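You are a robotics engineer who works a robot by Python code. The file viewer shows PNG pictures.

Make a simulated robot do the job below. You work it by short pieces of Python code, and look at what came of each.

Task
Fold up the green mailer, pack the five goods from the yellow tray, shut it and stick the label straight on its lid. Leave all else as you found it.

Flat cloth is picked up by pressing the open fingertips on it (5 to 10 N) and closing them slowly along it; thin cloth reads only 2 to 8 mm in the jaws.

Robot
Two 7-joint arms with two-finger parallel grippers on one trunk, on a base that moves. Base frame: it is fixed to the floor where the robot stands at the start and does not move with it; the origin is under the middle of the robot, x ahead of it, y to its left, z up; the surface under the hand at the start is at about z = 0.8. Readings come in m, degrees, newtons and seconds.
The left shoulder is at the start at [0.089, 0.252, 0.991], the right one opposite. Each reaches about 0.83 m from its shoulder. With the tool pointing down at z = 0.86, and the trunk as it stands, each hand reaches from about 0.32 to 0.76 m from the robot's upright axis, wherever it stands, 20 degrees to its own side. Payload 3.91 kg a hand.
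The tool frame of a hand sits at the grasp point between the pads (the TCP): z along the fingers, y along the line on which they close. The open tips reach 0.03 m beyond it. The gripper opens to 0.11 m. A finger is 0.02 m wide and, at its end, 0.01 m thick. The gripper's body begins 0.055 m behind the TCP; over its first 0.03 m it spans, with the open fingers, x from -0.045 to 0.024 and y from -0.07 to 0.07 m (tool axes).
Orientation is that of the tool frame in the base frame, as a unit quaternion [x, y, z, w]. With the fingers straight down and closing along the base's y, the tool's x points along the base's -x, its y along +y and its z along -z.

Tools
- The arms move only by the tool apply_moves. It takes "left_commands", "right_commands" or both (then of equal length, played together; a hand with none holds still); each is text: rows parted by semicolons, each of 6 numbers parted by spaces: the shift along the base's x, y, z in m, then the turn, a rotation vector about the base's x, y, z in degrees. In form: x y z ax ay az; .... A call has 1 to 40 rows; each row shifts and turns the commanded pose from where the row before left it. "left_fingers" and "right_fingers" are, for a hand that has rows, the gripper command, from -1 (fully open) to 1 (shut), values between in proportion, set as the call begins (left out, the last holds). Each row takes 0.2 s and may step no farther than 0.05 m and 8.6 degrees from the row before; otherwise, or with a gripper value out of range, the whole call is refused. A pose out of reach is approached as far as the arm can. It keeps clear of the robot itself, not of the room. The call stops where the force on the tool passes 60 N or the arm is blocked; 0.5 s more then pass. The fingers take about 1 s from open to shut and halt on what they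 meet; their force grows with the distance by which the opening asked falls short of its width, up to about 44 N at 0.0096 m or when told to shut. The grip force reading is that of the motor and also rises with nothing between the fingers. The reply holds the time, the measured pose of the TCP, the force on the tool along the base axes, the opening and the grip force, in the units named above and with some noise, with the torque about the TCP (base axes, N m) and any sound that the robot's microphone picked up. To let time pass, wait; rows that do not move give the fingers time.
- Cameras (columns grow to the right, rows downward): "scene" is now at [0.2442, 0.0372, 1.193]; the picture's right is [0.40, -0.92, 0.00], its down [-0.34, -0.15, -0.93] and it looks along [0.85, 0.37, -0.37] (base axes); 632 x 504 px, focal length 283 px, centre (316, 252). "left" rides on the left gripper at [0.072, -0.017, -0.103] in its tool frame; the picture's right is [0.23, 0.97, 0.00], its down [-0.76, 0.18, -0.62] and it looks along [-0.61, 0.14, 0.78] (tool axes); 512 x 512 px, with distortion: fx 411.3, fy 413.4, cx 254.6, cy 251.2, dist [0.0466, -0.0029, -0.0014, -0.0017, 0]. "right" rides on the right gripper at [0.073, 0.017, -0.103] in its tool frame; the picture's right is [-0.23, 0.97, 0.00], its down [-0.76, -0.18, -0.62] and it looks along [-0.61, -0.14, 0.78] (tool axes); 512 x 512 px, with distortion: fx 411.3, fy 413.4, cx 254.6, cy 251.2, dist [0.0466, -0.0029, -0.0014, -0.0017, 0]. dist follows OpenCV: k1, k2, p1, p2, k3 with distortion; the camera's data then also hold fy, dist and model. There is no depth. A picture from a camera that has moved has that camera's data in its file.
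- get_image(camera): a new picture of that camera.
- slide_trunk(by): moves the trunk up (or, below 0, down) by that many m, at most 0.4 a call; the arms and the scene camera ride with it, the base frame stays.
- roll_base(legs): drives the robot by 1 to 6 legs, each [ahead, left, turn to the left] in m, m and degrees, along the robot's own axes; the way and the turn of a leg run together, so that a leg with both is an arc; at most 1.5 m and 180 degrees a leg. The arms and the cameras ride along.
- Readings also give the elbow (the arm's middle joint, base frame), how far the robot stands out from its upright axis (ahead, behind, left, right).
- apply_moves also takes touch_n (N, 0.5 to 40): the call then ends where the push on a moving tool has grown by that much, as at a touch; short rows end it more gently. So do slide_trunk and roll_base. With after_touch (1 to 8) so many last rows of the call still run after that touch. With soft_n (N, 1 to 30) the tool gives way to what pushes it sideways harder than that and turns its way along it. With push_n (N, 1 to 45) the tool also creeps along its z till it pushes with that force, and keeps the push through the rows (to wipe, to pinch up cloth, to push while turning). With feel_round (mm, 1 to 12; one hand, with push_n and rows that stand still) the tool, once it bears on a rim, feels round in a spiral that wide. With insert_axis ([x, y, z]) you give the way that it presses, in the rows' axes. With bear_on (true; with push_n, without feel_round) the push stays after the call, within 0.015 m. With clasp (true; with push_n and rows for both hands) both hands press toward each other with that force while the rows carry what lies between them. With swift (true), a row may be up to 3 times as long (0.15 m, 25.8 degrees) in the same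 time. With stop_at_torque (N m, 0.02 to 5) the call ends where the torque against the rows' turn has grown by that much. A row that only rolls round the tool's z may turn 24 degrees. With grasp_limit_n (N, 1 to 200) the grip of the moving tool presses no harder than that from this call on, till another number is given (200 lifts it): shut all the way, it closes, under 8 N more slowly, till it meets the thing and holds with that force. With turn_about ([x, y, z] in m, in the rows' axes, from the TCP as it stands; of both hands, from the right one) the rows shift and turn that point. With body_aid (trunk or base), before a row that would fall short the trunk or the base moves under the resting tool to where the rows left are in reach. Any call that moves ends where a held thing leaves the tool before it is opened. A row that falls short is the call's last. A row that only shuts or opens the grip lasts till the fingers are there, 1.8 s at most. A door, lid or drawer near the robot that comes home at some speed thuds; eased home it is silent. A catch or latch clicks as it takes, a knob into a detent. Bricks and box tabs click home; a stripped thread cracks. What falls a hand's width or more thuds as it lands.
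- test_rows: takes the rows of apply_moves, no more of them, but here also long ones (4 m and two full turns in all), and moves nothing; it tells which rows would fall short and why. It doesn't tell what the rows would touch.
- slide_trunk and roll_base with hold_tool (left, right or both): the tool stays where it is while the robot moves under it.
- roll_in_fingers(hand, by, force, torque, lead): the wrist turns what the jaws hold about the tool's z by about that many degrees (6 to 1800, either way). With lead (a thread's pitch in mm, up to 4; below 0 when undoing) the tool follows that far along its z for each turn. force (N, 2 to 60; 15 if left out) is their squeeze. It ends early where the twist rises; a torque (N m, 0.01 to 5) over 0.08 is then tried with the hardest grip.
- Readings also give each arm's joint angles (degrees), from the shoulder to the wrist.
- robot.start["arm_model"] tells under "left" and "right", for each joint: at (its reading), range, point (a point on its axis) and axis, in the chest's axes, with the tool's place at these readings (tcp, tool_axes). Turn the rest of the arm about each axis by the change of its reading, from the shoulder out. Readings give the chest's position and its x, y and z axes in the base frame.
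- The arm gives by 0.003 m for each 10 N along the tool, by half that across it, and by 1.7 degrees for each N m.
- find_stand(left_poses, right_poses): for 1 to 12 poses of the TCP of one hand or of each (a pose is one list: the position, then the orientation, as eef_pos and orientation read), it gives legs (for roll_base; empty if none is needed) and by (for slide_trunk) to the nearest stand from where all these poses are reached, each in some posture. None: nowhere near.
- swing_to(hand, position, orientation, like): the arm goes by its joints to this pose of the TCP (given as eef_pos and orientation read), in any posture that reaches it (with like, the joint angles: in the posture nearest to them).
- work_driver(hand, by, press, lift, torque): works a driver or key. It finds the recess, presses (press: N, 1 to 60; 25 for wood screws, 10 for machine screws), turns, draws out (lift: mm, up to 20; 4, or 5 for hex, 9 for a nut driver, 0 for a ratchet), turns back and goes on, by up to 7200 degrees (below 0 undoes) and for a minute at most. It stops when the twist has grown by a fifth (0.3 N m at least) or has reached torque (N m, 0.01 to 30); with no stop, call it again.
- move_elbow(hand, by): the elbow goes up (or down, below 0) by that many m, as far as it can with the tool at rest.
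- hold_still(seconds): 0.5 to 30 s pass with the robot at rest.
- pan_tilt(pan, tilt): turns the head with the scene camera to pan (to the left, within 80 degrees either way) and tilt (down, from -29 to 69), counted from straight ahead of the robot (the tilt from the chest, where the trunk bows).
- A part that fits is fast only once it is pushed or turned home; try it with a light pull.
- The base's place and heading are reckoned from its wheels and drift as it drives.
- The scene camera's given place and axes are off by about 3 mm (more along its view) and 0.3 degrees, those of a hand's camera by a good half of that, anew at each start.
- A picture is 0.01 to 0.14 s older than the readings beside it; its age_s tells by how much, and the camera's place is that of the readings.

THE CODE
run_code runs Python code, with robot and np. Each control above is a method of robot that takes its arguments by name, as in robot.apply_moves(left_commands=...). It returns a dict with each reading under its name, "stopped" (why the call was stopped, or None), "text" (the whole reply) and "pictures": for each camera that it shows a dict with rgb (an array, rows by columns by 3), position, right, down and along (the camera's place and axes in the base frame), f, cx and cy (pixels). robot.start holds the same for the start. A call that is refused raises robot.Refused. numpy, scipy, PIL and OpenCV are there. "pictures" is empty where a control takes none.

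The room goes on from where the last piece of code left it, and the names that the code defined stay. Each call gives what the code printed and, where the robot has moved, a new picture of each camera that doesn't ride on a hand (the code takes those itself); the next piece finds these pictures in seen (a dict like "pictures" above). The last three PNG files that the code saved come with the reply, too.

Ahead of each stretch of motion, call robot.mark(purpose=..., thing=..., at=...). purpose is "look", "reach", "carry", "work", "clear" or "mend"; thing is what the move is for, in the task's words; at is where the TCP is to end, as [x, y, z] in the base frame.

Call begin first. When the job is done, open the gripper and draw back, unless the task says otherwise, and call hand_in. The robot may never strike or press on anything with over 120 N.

Request:
begin()

```text
The code runs in /workdir/runs/start0.
t: 0.0
left_eef_pos: [0.3427, 0.3788, 0.9844]
left_orientation: [-0.001, 1.0, 0.0, 0.0]
left_contact_force: [-0.3, 0.7, -0.1]
left_ft_torque: [-0.02, -0.02, 0.0]
left_gripper_width: 0.1099
left_finger_force: 0.0
left_joint angles: [40.4, 107.2, 24.0, 127.7, -58.7, 100.4, -136.3]
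left_elbow: [0.1099, 0.5643, 1.1071]
right_eef_pos: [0.4983, -0.0241, 1.0372]
right_orientation: [0.0, 1.0, 0.0, 0.0]
right_contact_force: [0.3, 0.8, -0.9]
right_ft_torque: [0.02, 0.01, 0.02]
right_gripper_width: 0.1101
right_finger_force: 0.0
right_joint angles: [141.8, 10.5, -69.0, 81.6, -77.0, 115.2, -103.2]
right_elbow: [0.4067, -0.2872, 1.0908]
trunk travel left (down, up): [-0.25, 0.264]
robot x, y, heading: [-0.0026, -0.0018, -0.2]
stands out: [0.543, 0.321, 0.644, 0.359]
chest position: [0.0728, -0.0005, 1.0033]
chest axes: [[0.8068, 0.0, -0.5908], [0.0, 1.0, 0.0], [0.5908, 0.0, 0.8068]]
head pan, tilt: [23.7, 21.9]
at 0 s; pictures: scene
```

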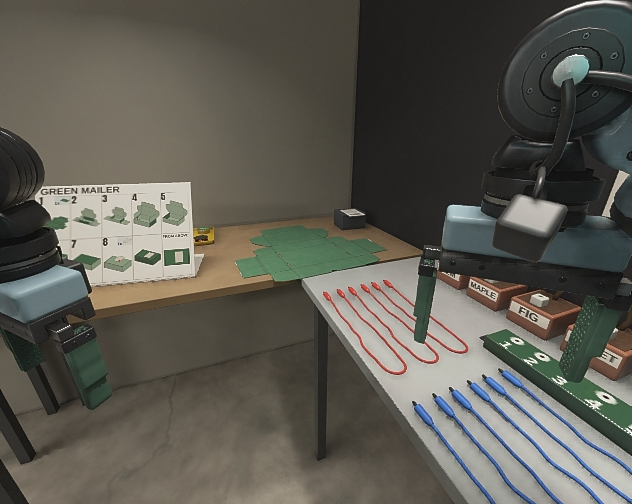

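```python
from PIL import Image
import os
print(os.getcwd())
print(robot.start.keys())
for k,v in robot.start.items():
    if k not in ('pictures','text'): print(k,v)
p=robot.start['pictures']['scene']
print({k:v for k,v in p.items() if k!='rgb'})
def save(p,name,scale=2,crop=None):
    im=Image.fromarray(p['rgb'] if isinstance(p,dict) else p)
    if crop: im=im.crop(crop)
    im=im.resize((int(im.width*scale),int(im.height*scale)),Image.LANCZOS)
    im.save(name)
save(p,'a.png',5,(20,160,420,320))
for c in ('left','right'):
    r=robot.get_image(camera=c)
    print(r['text'])
    save(r['pictures'][c],c+'.png',1.5)
```

```text
/workdir/runs/start0
dict_keys(['stopped', 'text', 't', 'left_eef_pos', 'left_orientation', 'left_contact_force', 'left_ft_torque', 'left_gripper_width', 'left_finger_force', 'left_joint angles', 'left_elbow', 'right_eef_pos', 'right_orientation', 'right_contact_force', 'right_ft_torque', 'right_gripper_width', 'right_finger_force', 'right_joint angles', 'right_elbow', 'trunk travel left (down, up)', 'robot x, y, heading', 'stands out', 'chest position', 'chest axes', 'head pan, tilt', 'pictures', 'arm_model'])
stopped None
t 0.0
left_eef_pos [0.3427, 0.3788, 0.9844]
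left_orientation [-0.001, 1.0, 0.0, 0.0]
left_contact_force [-0.3, 0.7, -0.1]
left_ft_torque [-0.02, -0.02, 0.0]
left_gripper_width 0.1099
left_finger_force 0.0
left_joint angles [40.4, 107.2, 24.0, 127.7, -58.7, 100.4, -136.3]
left_elbow [0.1099, 0.5643, 1.1071]
right_eef_pos [0.4983, -0.0241, 1.0372]
right_orientation [0.0, 1.0, 0.0, 0.0]
right_contact_force [0.3, 0.8, -0.9]
right_ft_torque [0.02, 0.01, 0.02]
right_gripper_width 0.1101
right_finger_force 0.0
right_joint angles [141.8, 10.5, -69.0, 81.6, -77.0, 115.2, -103.2]
right_elbow [0.4067, -0.2872, 1.0908]
trunk travel left (down, up) [-0.25, 0.264]
robot x, y, heading [-0.0026, -0.0018, -0.2]
stands out [0.543, 0.321, 0.644, 0.359]
chest position [0.0728, -0.0005, 1.0033]
chest axes [[0.8068, 0.0, -0.5908], [0.0, 1.0, 0.0], [0.5908, 0.0, 0.8068]]
head pan, tilt [23.7, 21.9]
arm_model {'left': {'at': [40.41, 107.16, 24.03, 127.72, -58.7, 100.36, -136.3], 'range': [[-66.0, 170.0], [-23.0, 147.0], [-147.0, 147.0], [2.0, 144.0], [-164.0, 164.0], [-115.0, 115.0], [-172.0, 172.0]], 'point': [[0.02, 0.182, 0.0], [0.02, 0.252, 0.0], [0.0009, 0.3474, 0.0224], [-0.0304, 0.5664, 0.1014], [0.0192, 0.5201, 0.1786], [0.1169, 0.3781, 0.2967], [0.1494, 0.3781, 0.2523]], 'axis': [[0.0, -1.0, 0.0], [0.7614, 0.0, 0.6483], [0.1913, -0.9555, -0.2246], [0.8758, 0.2694, -0.4004], [-0.4675, 0.6796, -0.5653], [0.5574, 0.723, 0.4081], [-0.5908, 0.0, 0.8068]], 'slides': [False, False, False, False, False, False, False], 'tcp': [0.2291, 0.3781, 0.1434], 'tool_axes': [[-0.8068, -0.0001, -0.5908], [0.0, 1.0, -0.0001], [0.5908, 0.0, -0.8068]]}, 'right': {'at': [141.78, 10.54, -69.0, 81.62, -77.01, 115.16, -103.15], 'range': [[-66.0, 170.0], [-23.0, 147.0], [-147.0, 147.0], [2.0, 144.0], [-164.0, 164.0], [-115.0, 115.0], [-172.0, 172.0]], 'point':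 [[0.02, -0.182, 0.0], [0.02, -0.252, 0.0], [0.0807, -0.2703, 0.0771], [0.2172, -0.2854, 0.2677], [0.2276, -0.2082, 0.3348], [0.2097, -0.0241, 0.4318], [0.2423, -0.0241, 0.3875]], 'axis': [[0.0, -1.0, 0.0], [0.7856, 0.0, -0.6187], [0.6083, -0.183, 0.7724], [-0.774, -0.3524, 0.5261], [-0.0854, 0.8813, 0.4647], [-0.7853, 0.2275, -0.5758], [0.5913, 0.0, -0.8064]], 'slides': [False, False, False, False, False, False, False], 'tcp': [0.3221, -0.024, 0.2786], 'tool_axes': [[-0.8064, 0.0, -0.5913], [-0.0001, 1.0, 0.0], [0.5913, 0.0, -0.8064]]}}
{'position': array([0.2442, 0.0372, 1.193 ]), 'right': array([ 0.4012, -0.916 ,  0.    ]), 'down': array([-0.3412, -0.1494, -0.928 ]), 'along': array([ 0.8501,  0.3724, -0.3725]), 'f': 282.6, 'cx': 316.0, 'cy': 252.0, 'age_s': 0.053}
taken
taken
at 0 s; pictures: a.png, left.png, right.png
```

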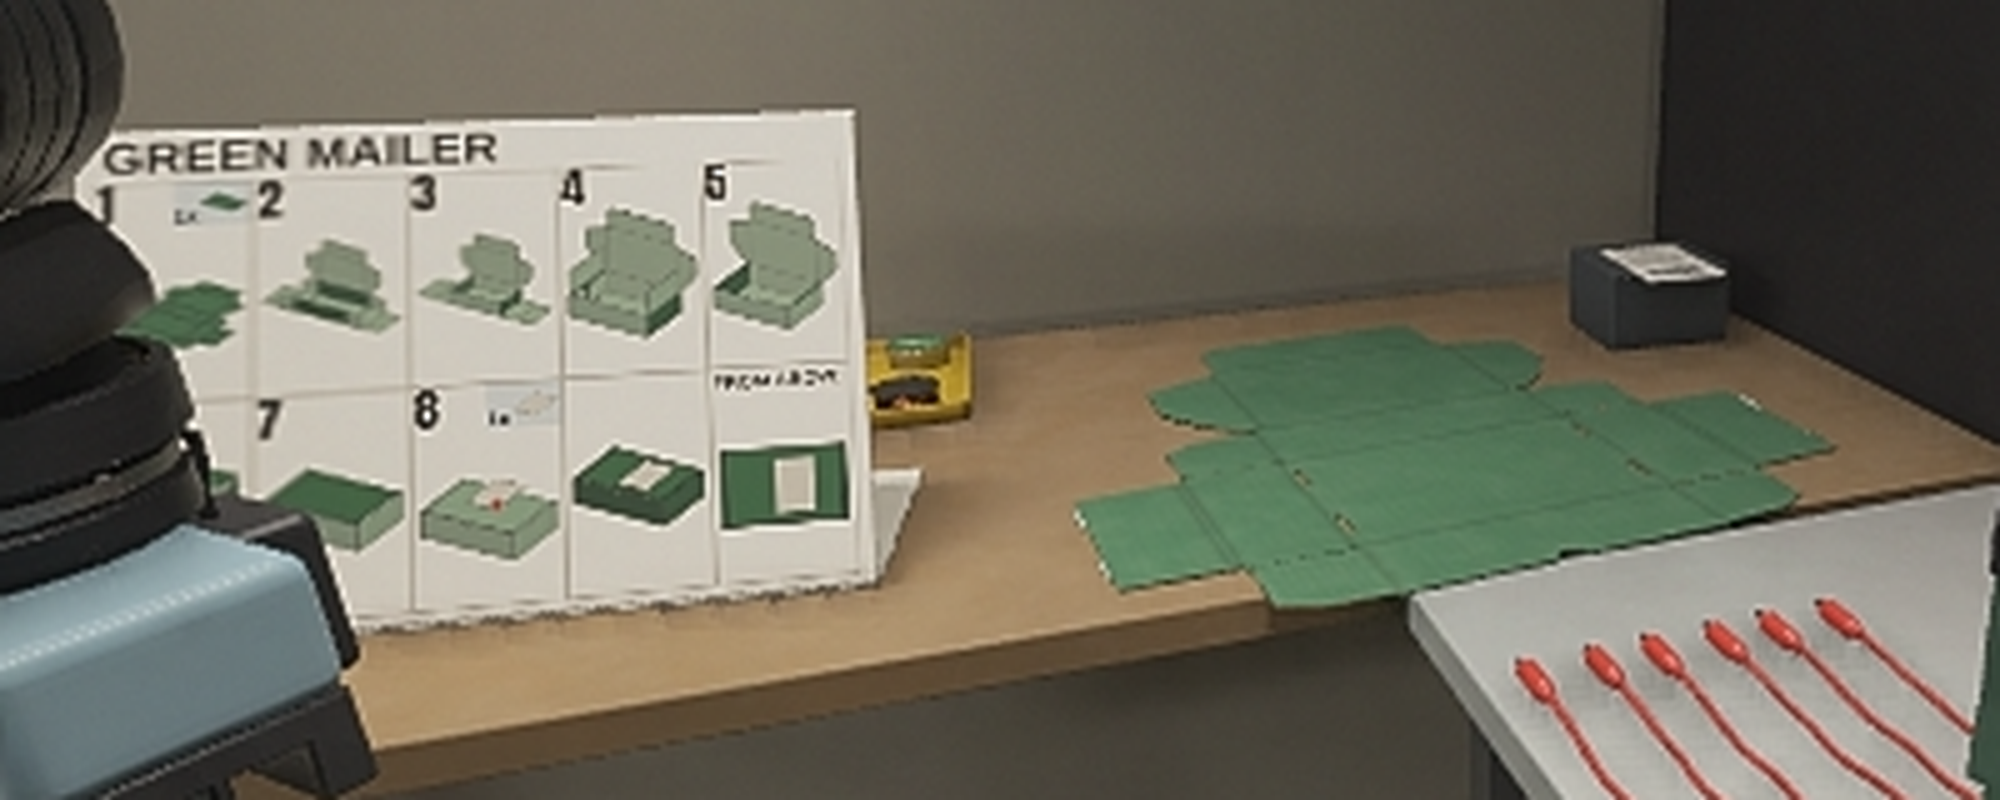

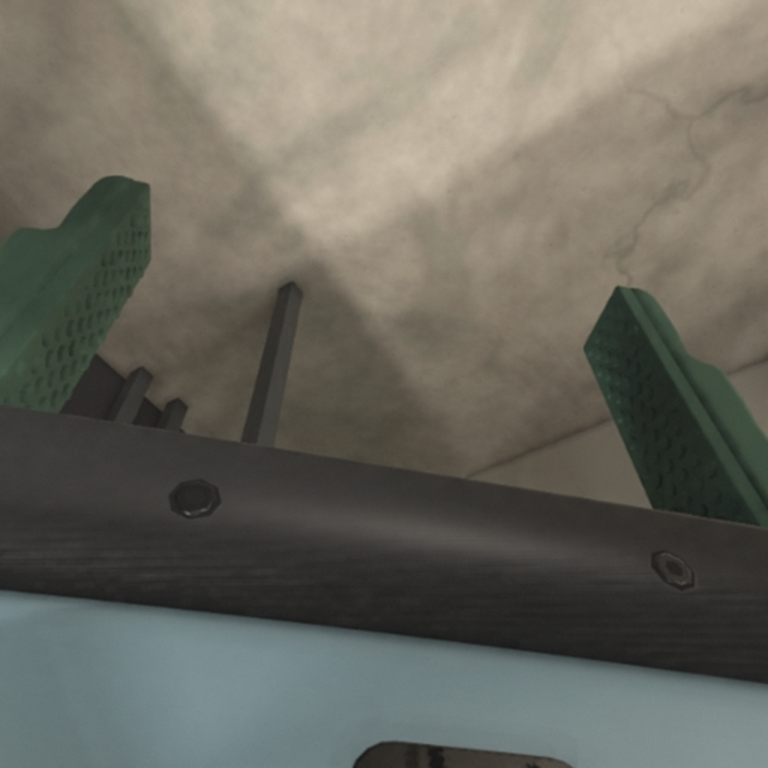

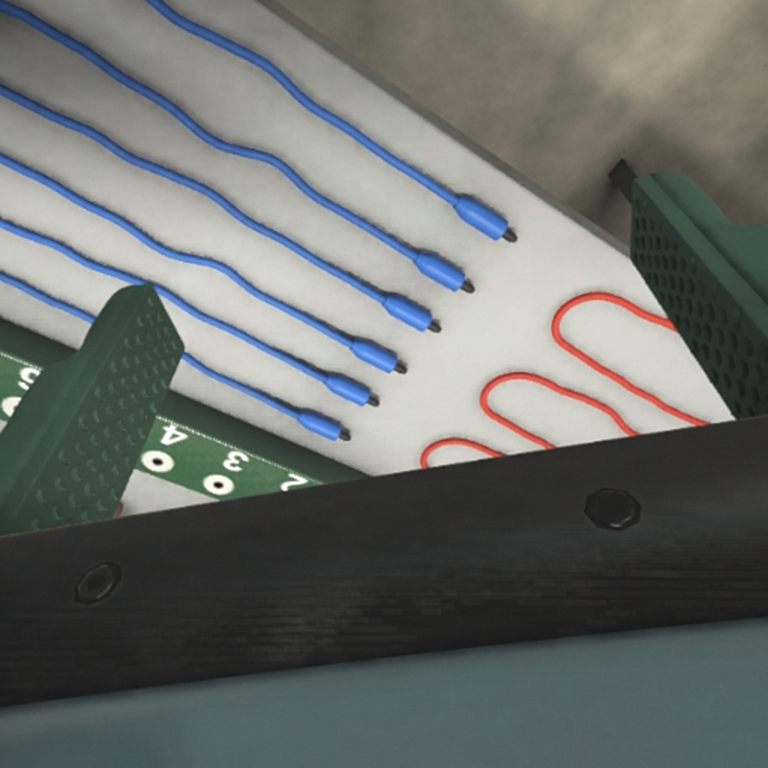

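```python
import cv2
from scipy.spatial.transform import Rotation as R
np.set_printoptions(precision=4,suppress=True,linewidth=150)
def ray(p,u,v):
    if 'dist' in p and p.get('dist') is not None:
        K=np.array([[p['f'],0,p['cx']],[0,p.get('fy',p['f']),p['cy']],[0,0,1]])
        x,y=cv2.undistortPoints(np.array([[[u,v]]],float),K,np.array(p['dist'],float))[0,0]
    else:
        x=(u-p['cx'])/p['f']; y=(v-p['cy'])/p['f']
    d=np.array(p['along'])+x*np.array(p['right'])+y*np.array(p['down'])
    return np.array(p['position']),d/np.linalg.norm(d)
def onz(p,u,v,z):
    o,d=ray(p,u,v); return o+d*(z-o[2])/d[2]
def proj(p,X):
    X=np.atleast_2d(X)-np.array(p['position'])
    c=np.c_[X@p['right'],X@p['down'],X@p['along']]
    if p.get('dist') is not None:
        K=np.array([[p['f'],0,p['cx']],[0,p.get('fy',p['f']),p['cy']],[0,0,1]])
        return cv2.projectPoints(c,np.zeros(3),np.zeros(3),K,np.array(p['dist'],float))[0][:,0]
    return np.c_[p['cx']+p['f']*c[:,0]/c[:,2],p['cy']+p['f']*c[:,1]/c[:,2]]
p0=robot.start['pictures']['scene']
for z in (0.8,0.75,0.7):
    print(z)
    for n,(u,v) in dict(gc=(302,279),g2=(440,470),gb=(415,257),w1=(95,311),w2=(273,280),w3=(420,254),wb=(336,216),m1=(235,261),m2=(387,249),m3=(275,281),m4=(379,260),m5=(301,225)).items():
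        print(n,onz(p0,u,v,z))
for n,(u,v) in dict(leg=(320,460),leg2=(52,413),leg3=(27,461),wall=(312,343),wall2=(140,383),wall3=(0,418)).items(): print(n,onz(p0,u,v,0))
print({k:v for k,v in r['pictures']['right'].items() if k!='rgb'})
```

```text
0.8
gc [0.9239 0.3811 0.8   ]
g2 [ 0.5197 -0.0151  0.8   ]
gb [1.2391 0.0866 0.8   ]
w1 [0.567  0.7712 0.8   ]
w2 [0.8833 0.4577 0.8   ]
w3 [1.2761 0.0727 0.8   ]
wb [1.6691 0.542  0.8   ]
m1 [0.9521 0.6532 0.8   ]
m2 [1.2786 0.1931 0.8   ]
m3 [0.8802 0.4489 0.8   ]
m4 [1.1606 0.1988 0.8   ]
m5 [1.4369 0.6399 0.8   ]
0.75
gc [1.0104 0.4248 0.75  ]
g2 [ 0.5547 -0.0217  0.75  ]
gb [1.3657 0.0929 0.75  ]
w1 [0.6081 0.8646 0.75  ]
w2 [0.9646 0.5112 0.75  ]
w3 [1.4074 0.0772 0.75  ]
wb [1.8504 0.6062 0.75  ]
m1 [1.0422 0.7316 0.75  ]
m2 [1.4102 0.2129 0.75  ]
m3 [0.9611 0.5013 0.75  ]
m4 [1.2772 0.2194 0.75  ]
m5 [1.5886 0.7166 0.75  ]
0.7
gc [1.0969 0.4686 0.7   ]
g2 [ 0.5898 -0.0284  0.7   ]
gb [1.4923 0.0991 0.7   ]
w1 [0.6492 0.9579 0.7   ]
w2 [1.0459 0.5647 0.7   ]
w3 [1.5387 0.0817 0.7   ]
wb [2.0317 0.6704 0.7   ]
m1 [1.1323 0.8099 0.7   ]
m2 [1.5418 0.2328 0.7   ]
m3 [1.042  0.5536 0.7   ]
m4 [1.3938 0.2399 0.7   ]
m5 [1.7404 0.7933 0.7   ]
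leg [0.9276 0.3192 0.    ]
leg2 [0.6161 1.5503 0.    ]
leg3 [0.4554 1.3878 0.    ]
wall [1.5496 0.6365 0.    ]
wall2 [0.9012 1.3356 0.    ]
wall3 [0.5056 1.7389 0.    ]
{'position': array([ 0.4252, -0.0068,  1.139 ]), 'right': array([0.2266, 0.974 , 0.001 ]), 'down': array([ 0.7612, -0.1777,  0.6237]), 'along': array([ 0.6078, -0.1405, -0.7816]), 'f': 411.3, 'cx': 254.6, 'cy': 251.2, 'fy': 413.4, 'dist': array([ 0.0466, -0.0029, -0.0014, -0.0017,  0.    ]), 'model': 'radial', 'age_s': 0.028}
at 0 s; pictures: none, as the robot has not moved
```

```python
g=(255*(p0['rgb']/255.)**0.6).astype(np.uint8)
save(g,'a.png',3)
save(g,'b.png',8,(220,190,450,300))
```

```text
at 0 s; pictures: a.png, b.png
```

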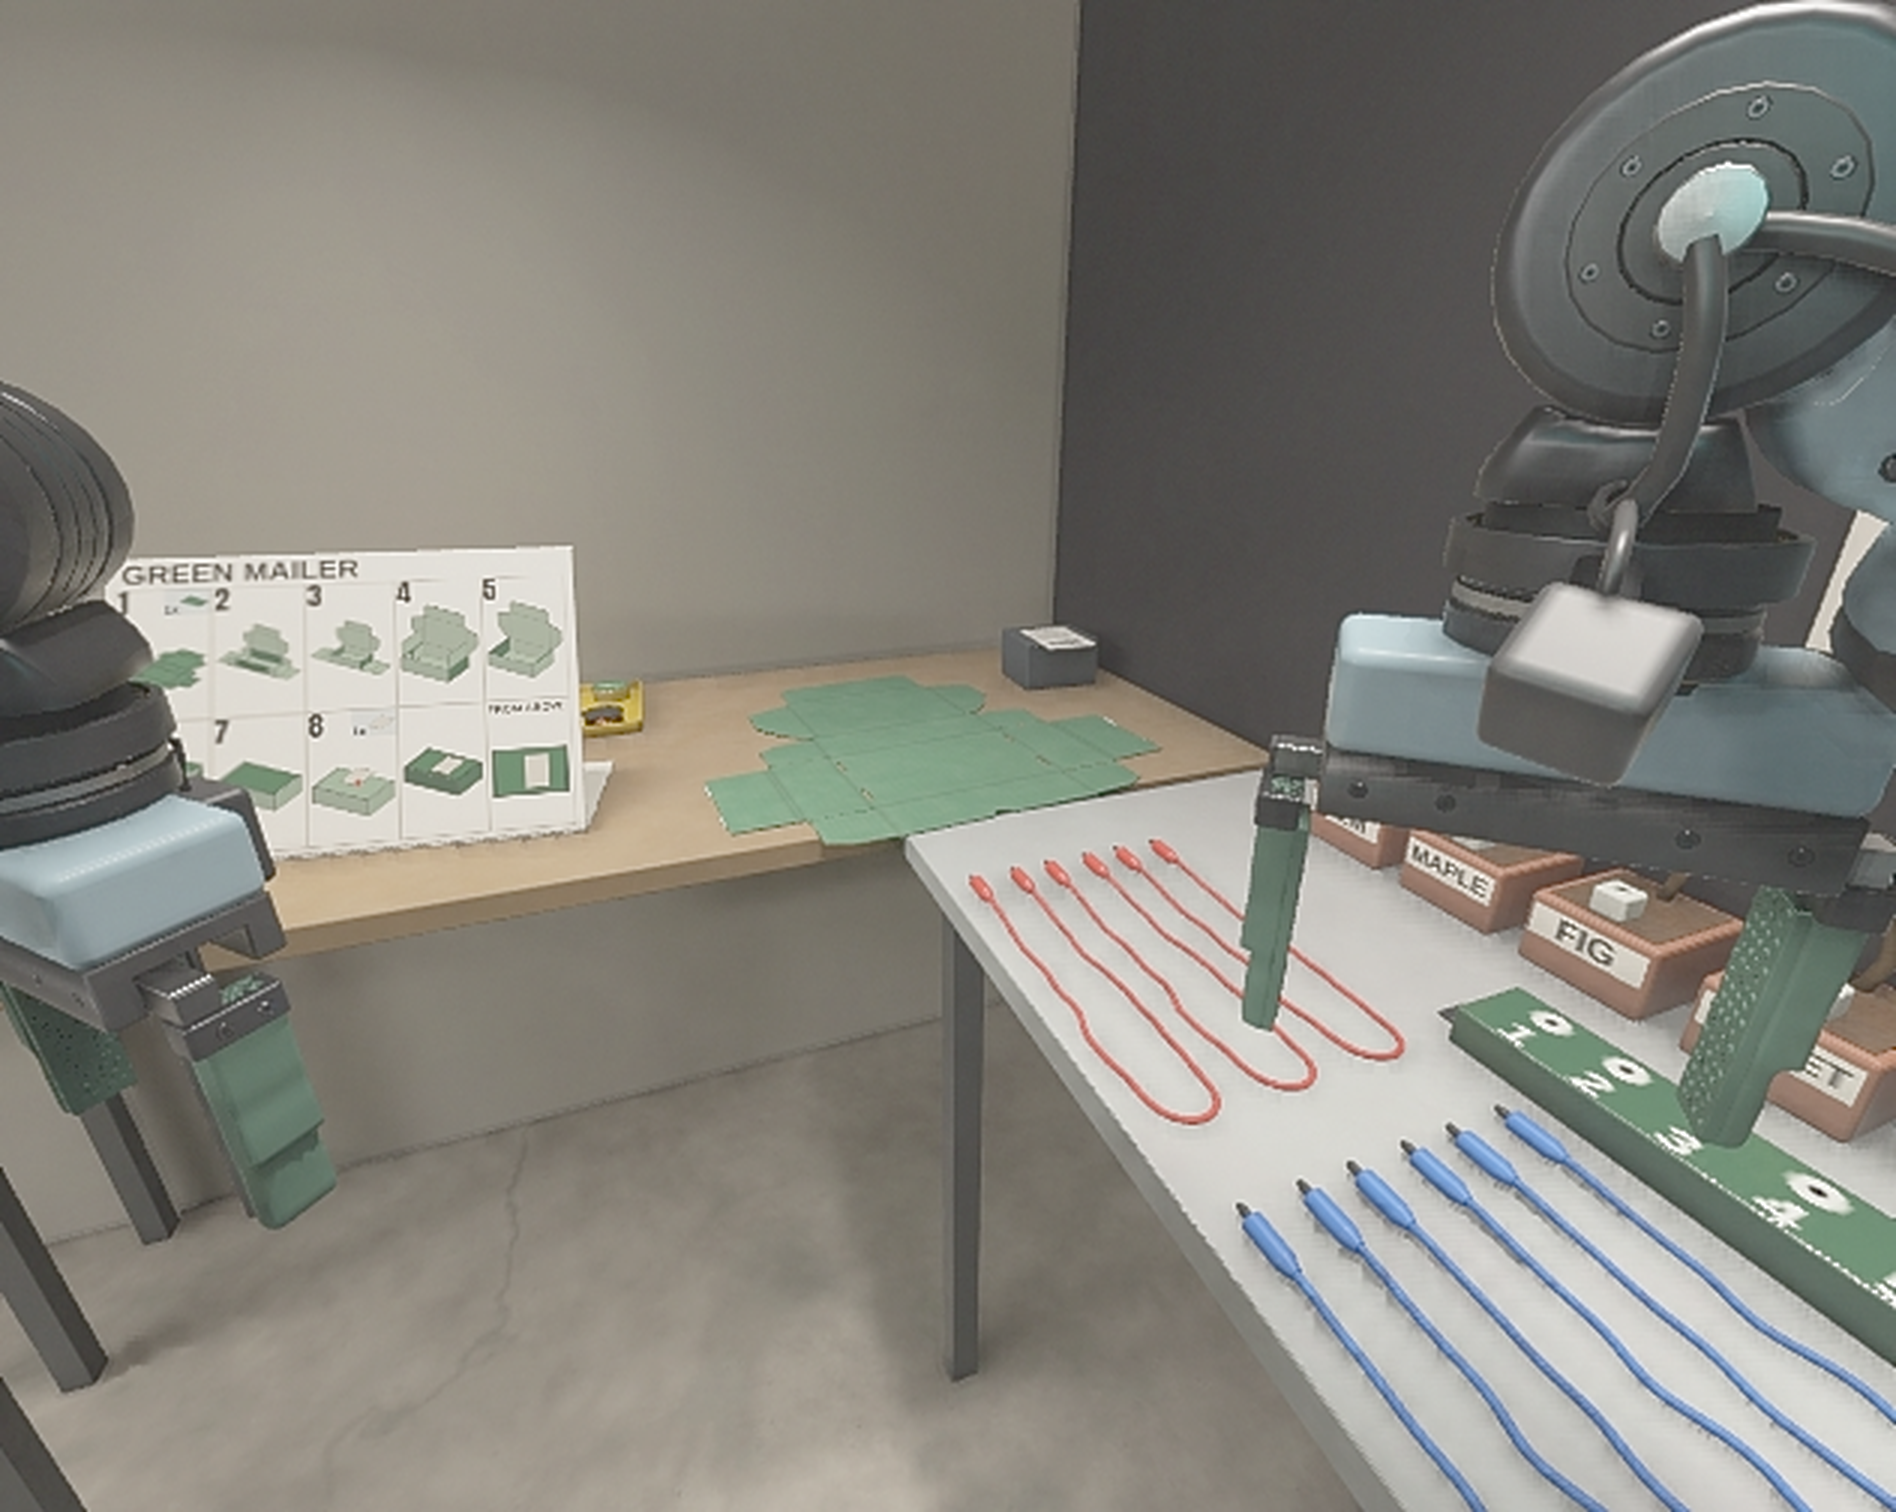

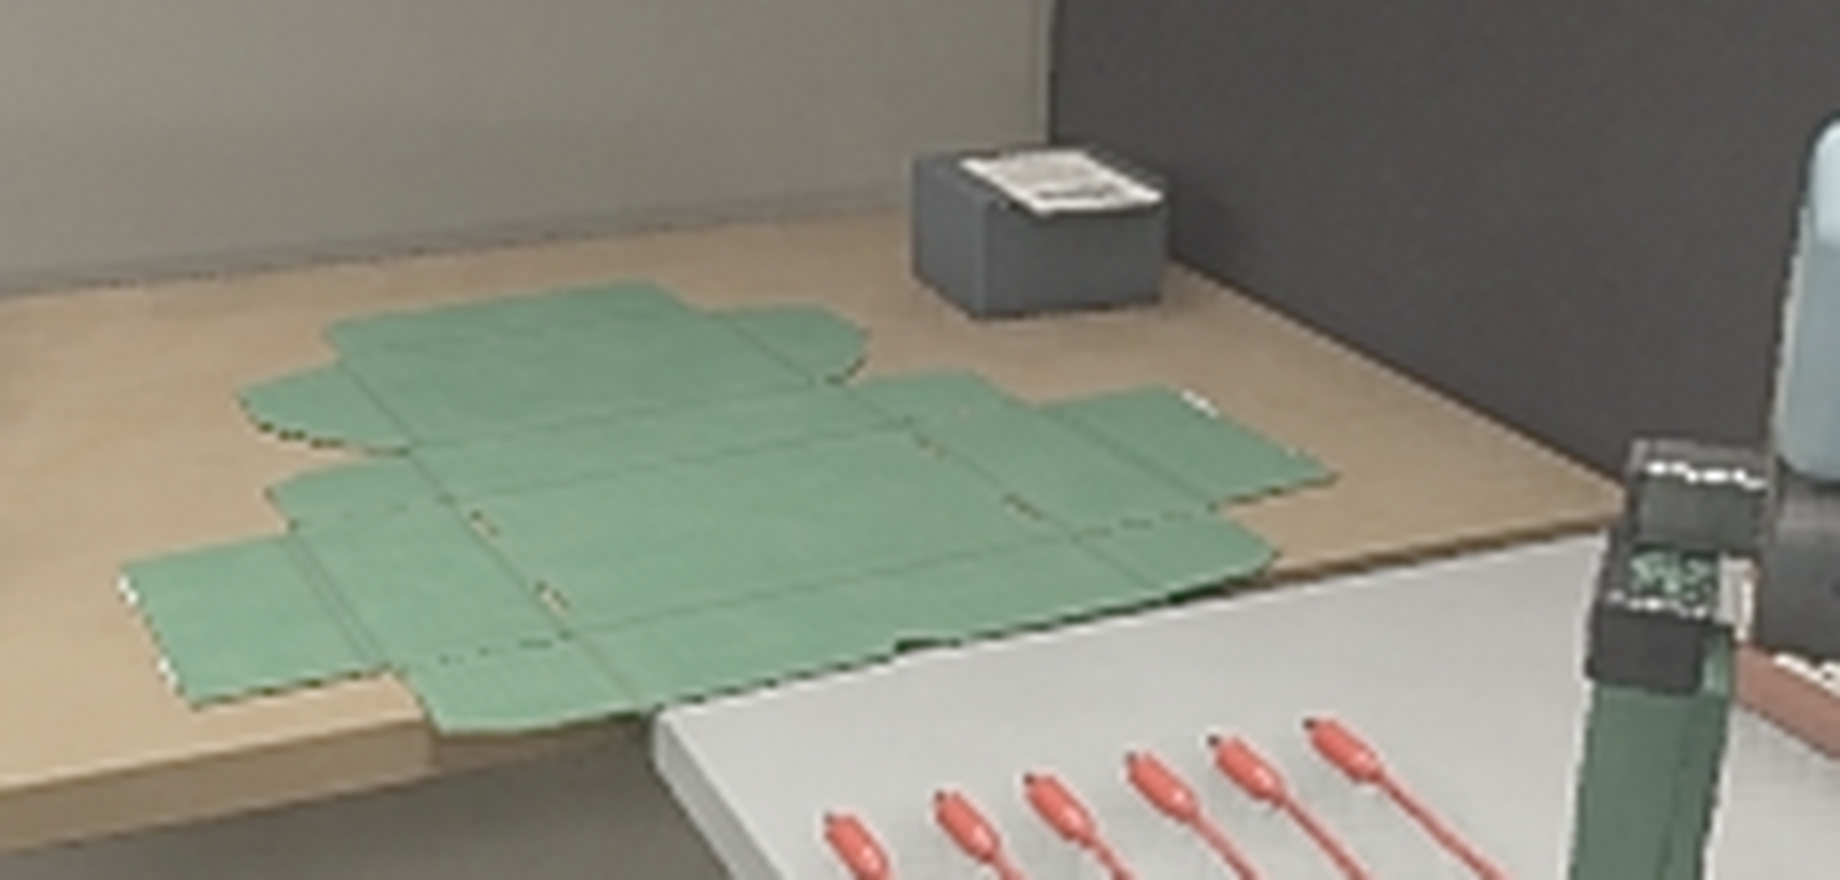

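```python
robot.mark(purpose="look",thing="way to the green mailer",at=[0.3427,0.3788,0.9844])
r=robot.pan_tilt(pan=70,tilt=25)
print(r['text'])
p1=robot.get_image(camera='scene')['pictures']['scene']
print({k:v for k,v in p1.items() if k!='rgb'})
save((255*(p1['rgb']/255.)**0.7).astype(np.uint8),'a.png',2.5)
```

```text
t: 1.5
left_eef_pos: [0.3427, 0.3788, 0.9844]
left_orientation: [-0.001, 1.0, 0.0, 0.0]
left_contact_force: [-0.4, 0.0, 0.2]
left_ft_torque: [0.03, 0.0, 0.01]
left_gripper_width: 0.1099
left_finger_force: 0.0
left_joint angles: [40.4, 107.2, 24.0, 127.7, -58.7, 100.4, -136.3]
left_elbow: [0.1099, 0.5643, 1.1071]
right_eef_pos: [0.4983, -0.0242, 1.0372]
right_orientation: [0.0, 1.0, 0.0, 0.0]
right_contact_force: [0.2, -0.4, -0.2]
right_ft_torque: [0.0, 0.0, 0.0]
right_gripper_width: 0.1101
right_finger_force: 0.0
right_joint angles: [141.8, 10.5, -69.0, 81.6, -77.0, 115.2, -103.2]
right_elbow: [0.4067, -0.2872, 1.0908]
trunk travel left (down, up): [-0.25, 0.264]
robot x, y, heading: [-0.0026, -0.0018, -0.2]
stands out: [0.543, 0.321, 0.644, 0.359]
chest position: [0.0728, -0.0005, 1.0033]
chest axes: [[0.8068, 0.0, -0.5908], [0.0, 1.0, 0.0], [0.5908, 0.0, 0.8068]]
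head pan, tilt: [69.9, 25.0]
{'position': array([0.1908, 0.0865, 1.188 ]), 'right': array([ 0.9392, -0.3433,  0.    ]), 'down': array([-0.1449, -0.3965, -0.9065]), 'along': array([ 0.3112,  0.8514, -0.4221]), 'f': 282.6, 'cx': 316.0, 'cy': 252.0, 'age_s': 0.03}
at 2 s; pictures: scene, a.png
```

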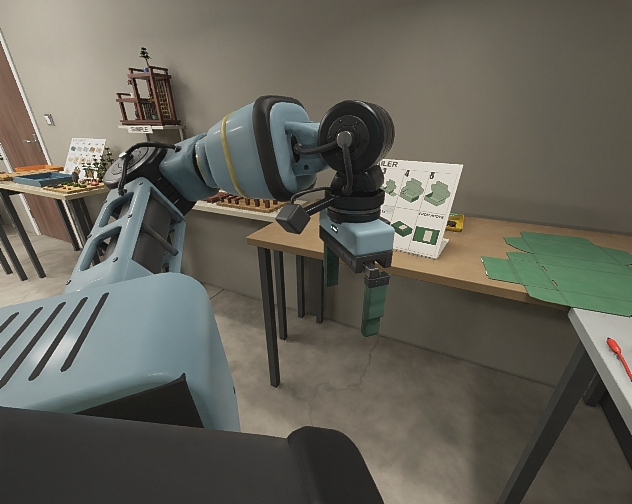

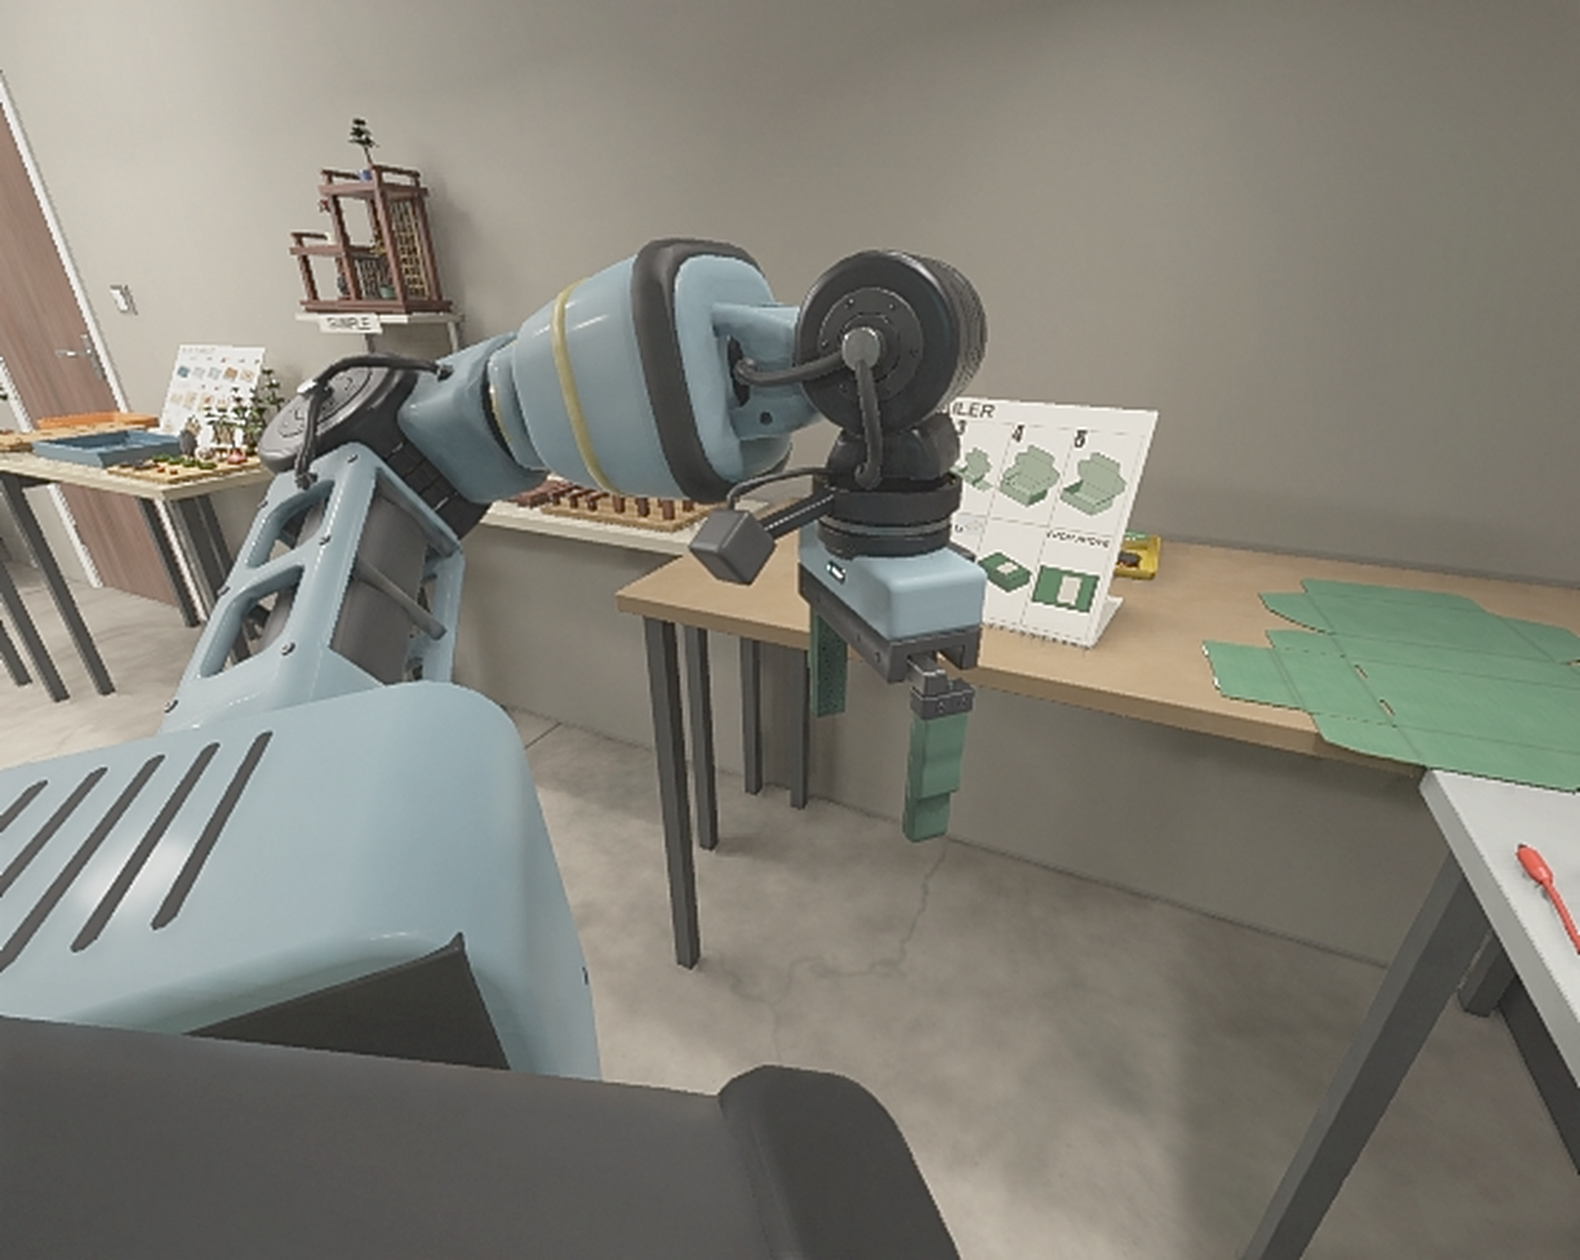

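```python
def tri(obs):
    A=np.zeros((3,3));b=np.zeros(3)
    for p,u,v in obs:
        o,d=ray(p,u,v);M=np.eye(3)-np.outer(d,d);A+=M;b+=M@o
    X=np.linalg.solve(A,b)
    return X,[np.round(proj(p,X)[0]-[u,v],1) for p,u,v in obs]
def uv(X,h=44):
    a=np.radians(h);return np.array([X[0]*np.sin(a)-X[1]*np.cos(a),X[0]*np.cos(a)+X[1]*np.sin(a),X[2]])
for n,(u,v) in dict(leg=(687,967),leg2=(708,849),leg3=(753,793),leg4=(798,808),leg5=(1475,1013),w1=(560,722),w2=(950,845),w3=(1385,967)).items(): print(n,uv(onz(p1,u/2.5,v/2.5,0)))
for z in (0.8,0.78,0.82):
  for n,(u,v) in dict(tl=(617,594),e=(1310,729),gc=(1429,771),m1=(1203,643),m2=(1223,697),bk=(1570,588),bk2=(1170,541)).items(): print(z,n,uv(onz(p1,u/2.5,v/2.5,z)))
print(tri([(p0,220+119/8,190+568/8),(p1,1203/2.5,643/2.5)]))
print(tri([(p0,220+190/8,190+708/8),(p1,1223/2.5,697/2.5)]))
print(tri([(p0,220+658/8,190+714/8),(p1,1429/2.5,771/2.5)]))
print(tri([(p0,572/3,546/3),(p1,1158/2.5,411/2.5)]))
save(p1,'a.png',8,(400,150,632,350))
```

```text
leg [-0.5405  0.9904  0.    ]
leg2 [-0.679   1.2903  0.    ]
leg3 [-0.684   1.5238  0.    ]
leg4 [-0.5499  1.5207  0.    ]
leg5 [0.8191 1.5411 0.    ]
w1 [-1.3923  1.5688  0.    ]
w2 [-0.1619  1.5569  0.    ]
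w3 [0.6948 1.5909 0.    ]
0.8 tl [-0.5757  0.9483  0.8   ]
0.8 e [0.2763 0.9631 0.8   ]
0.8 gc [0.3624 0.9276 0.8   ]
0.8 m1 [0.1878 1.1381 0.8   ]
0.8 m2 [0.202  0.9971 0.8   ]
0.8 bk [0.6875 1.5888 0.8   ]
0.8 bk2 [0.1512 1.5813 0.8   ]
0.78 tl [-0.609   0.9871  0.78  ]
0.78 e [0.2869 1.0026 0.78  ]
0.78 gc [0.3775 0.9652 0.78  ]
0.78 m1 [0.1939 1.1865 0.78  ]
0.78 m2 [0.2088 1.0383 0.78  ]
0.78 bk [0.7193 1.6605 0.78  ]
0.78 bk2 [0.1554 1.6526 0.78  ]
0.82 tl [-0.5424  0.9096  0.82  ]
0.82 e [0.2657 0.9237 0.82  ]
0.82 gc [0.3474 0.8899 0.82  ]
0.82 m1 [0.1818 1.0896 0.82  ]
0.82 m2 [0.1952 0.9558 0.82  ]
0.82 bk [0.6557 1.517  0.82  ]
0.82 bk2 [0.1471 1.5099 0.82  ]
(array([0.9851, 0.6824, 0.7816]), [array([-0., -0.]), array([ 0., -0.])])
(array([0.8708, 0.5563, 0.7914]), [array([-0.1, -0.3]), array([-0. ,  0.3])])
(array([0.9781, 0.4076, 0.7682]), [array([-0. , -0.1]), array([0. , 0.1])])
(array([0.9697, 0.8194, 1.0571]), [array([-0.1, -0.2]), array([-0. ,  0.3])])
at 2 s; pictures: a.png
```

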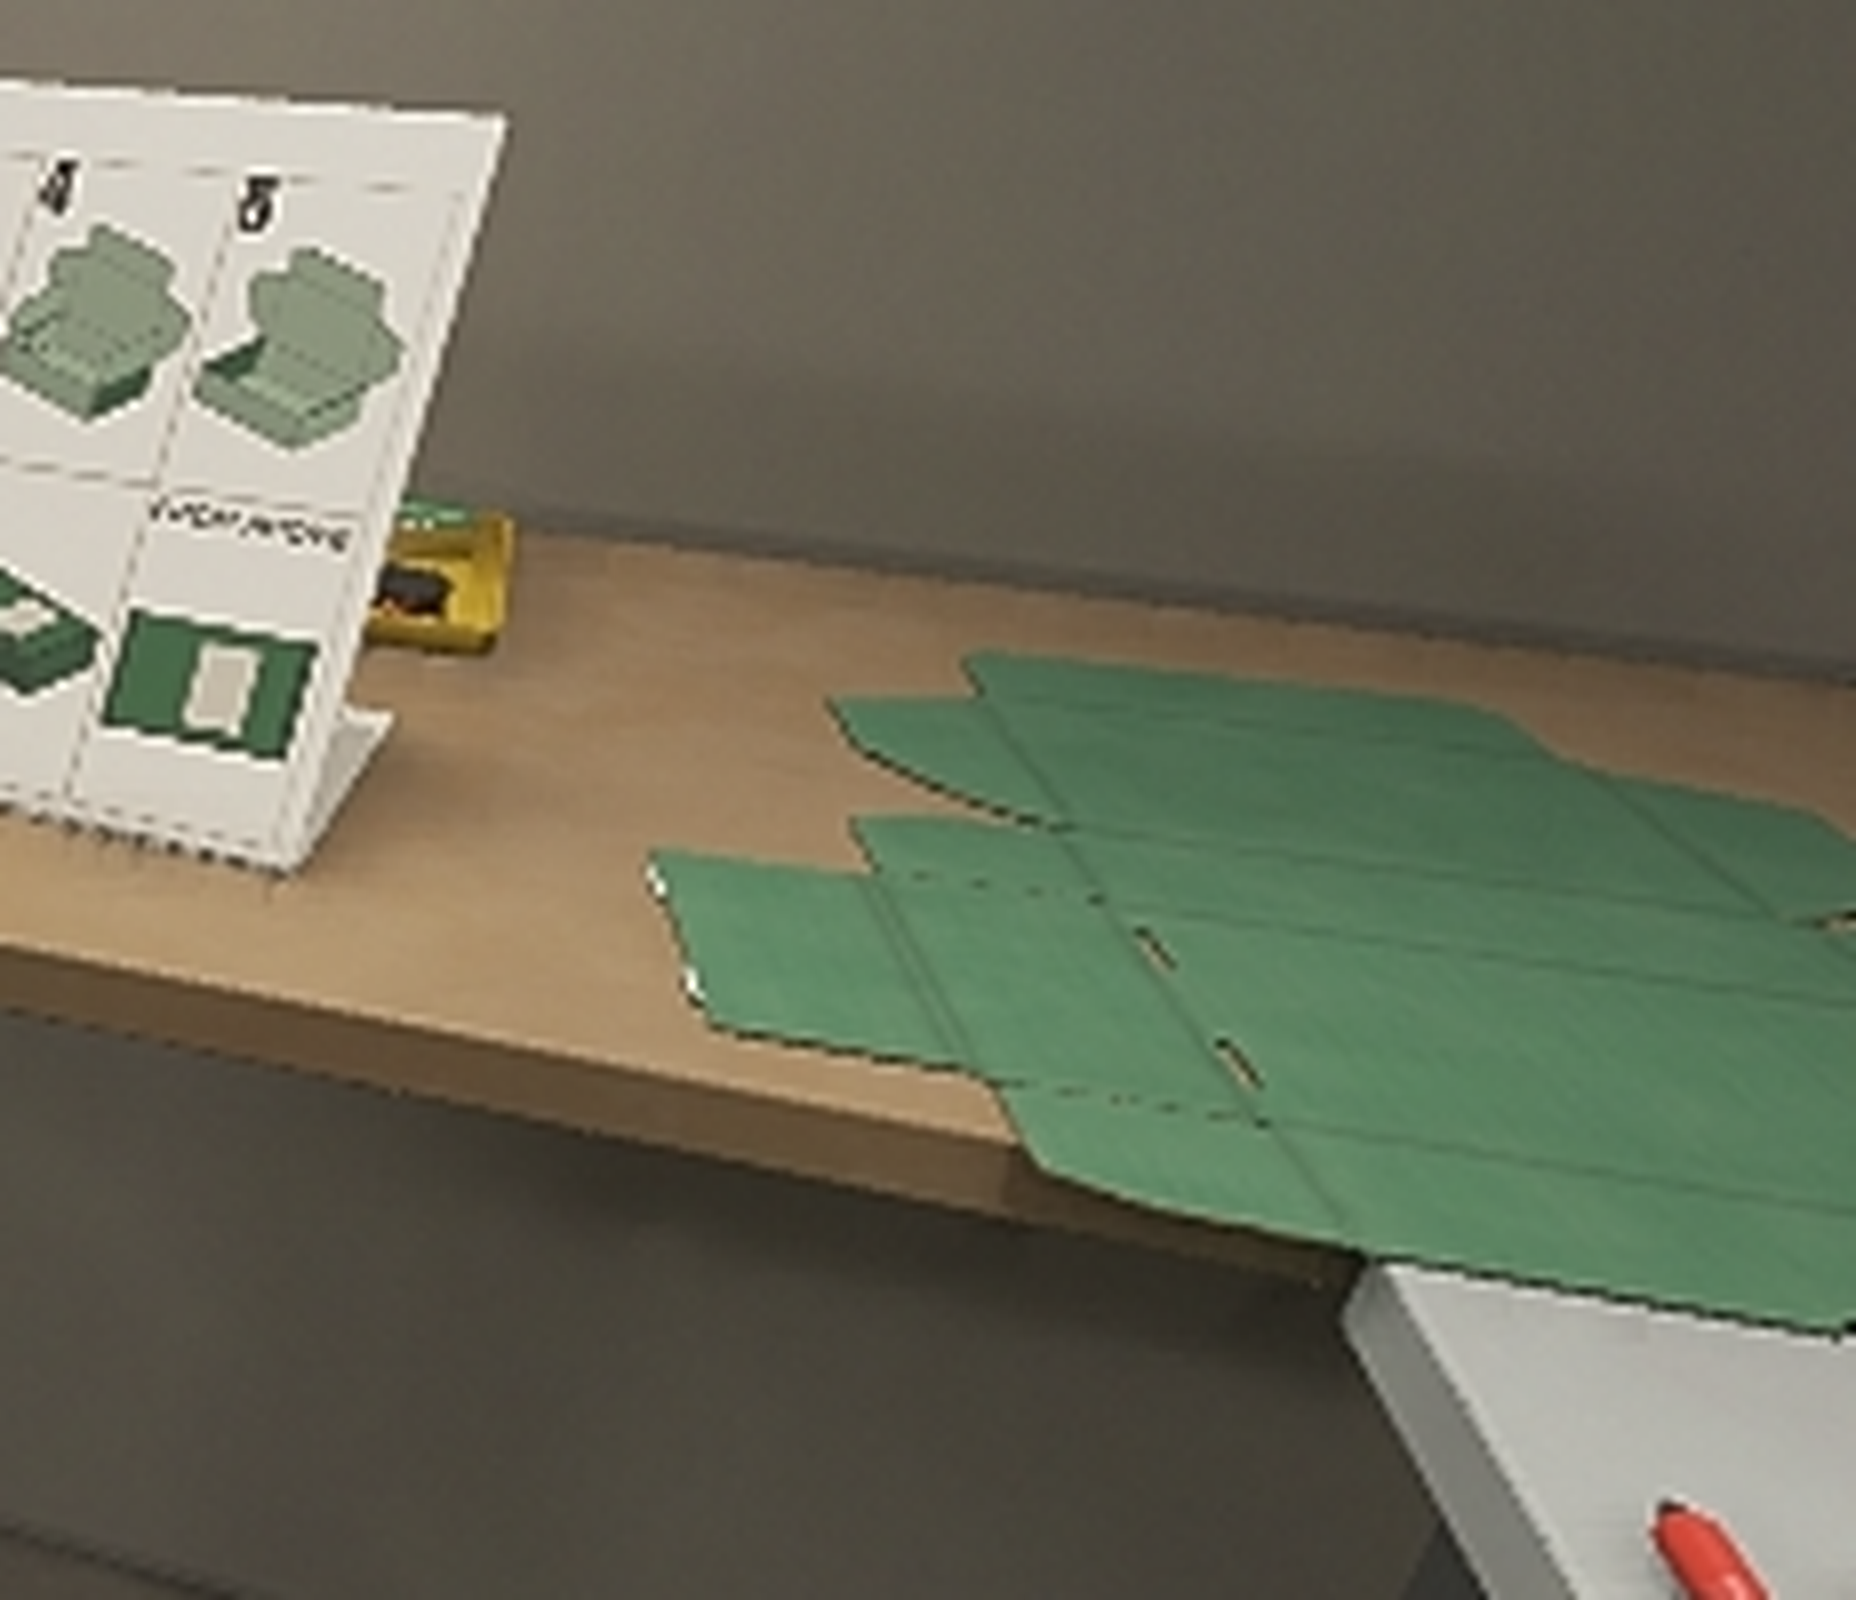

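```python
robot.mark(purpose="look",thing="room for the base by the tables",at=[0.3427,0.3788,0.9844])
r=robot.pan_tilt(pan=15,tilt=66)
p2=robot.get_image(camera='scene')['pictures']['scene']
print({k:v for k,v in p2.items() if k!='rgb'})
save((255*(p2['rgb']/255.)**0.7).astype(np.uint8),'a.png',2.5)
```

```text
{'position': array([0.2165, 0.0154, 1.1312]), 'right': array([ 0.2603, -0.9655,  0.    ]), 'down': array([-0.8824, -0.2378, -0.4059]), 'along': array([ 0.3919,  0.1056, -0.9139]), 'f': 282.6, 'cx': 316.0, 'cy': 252.0, 'age_s': 0.039}
at 3 s; pictures: scene, a.png
```

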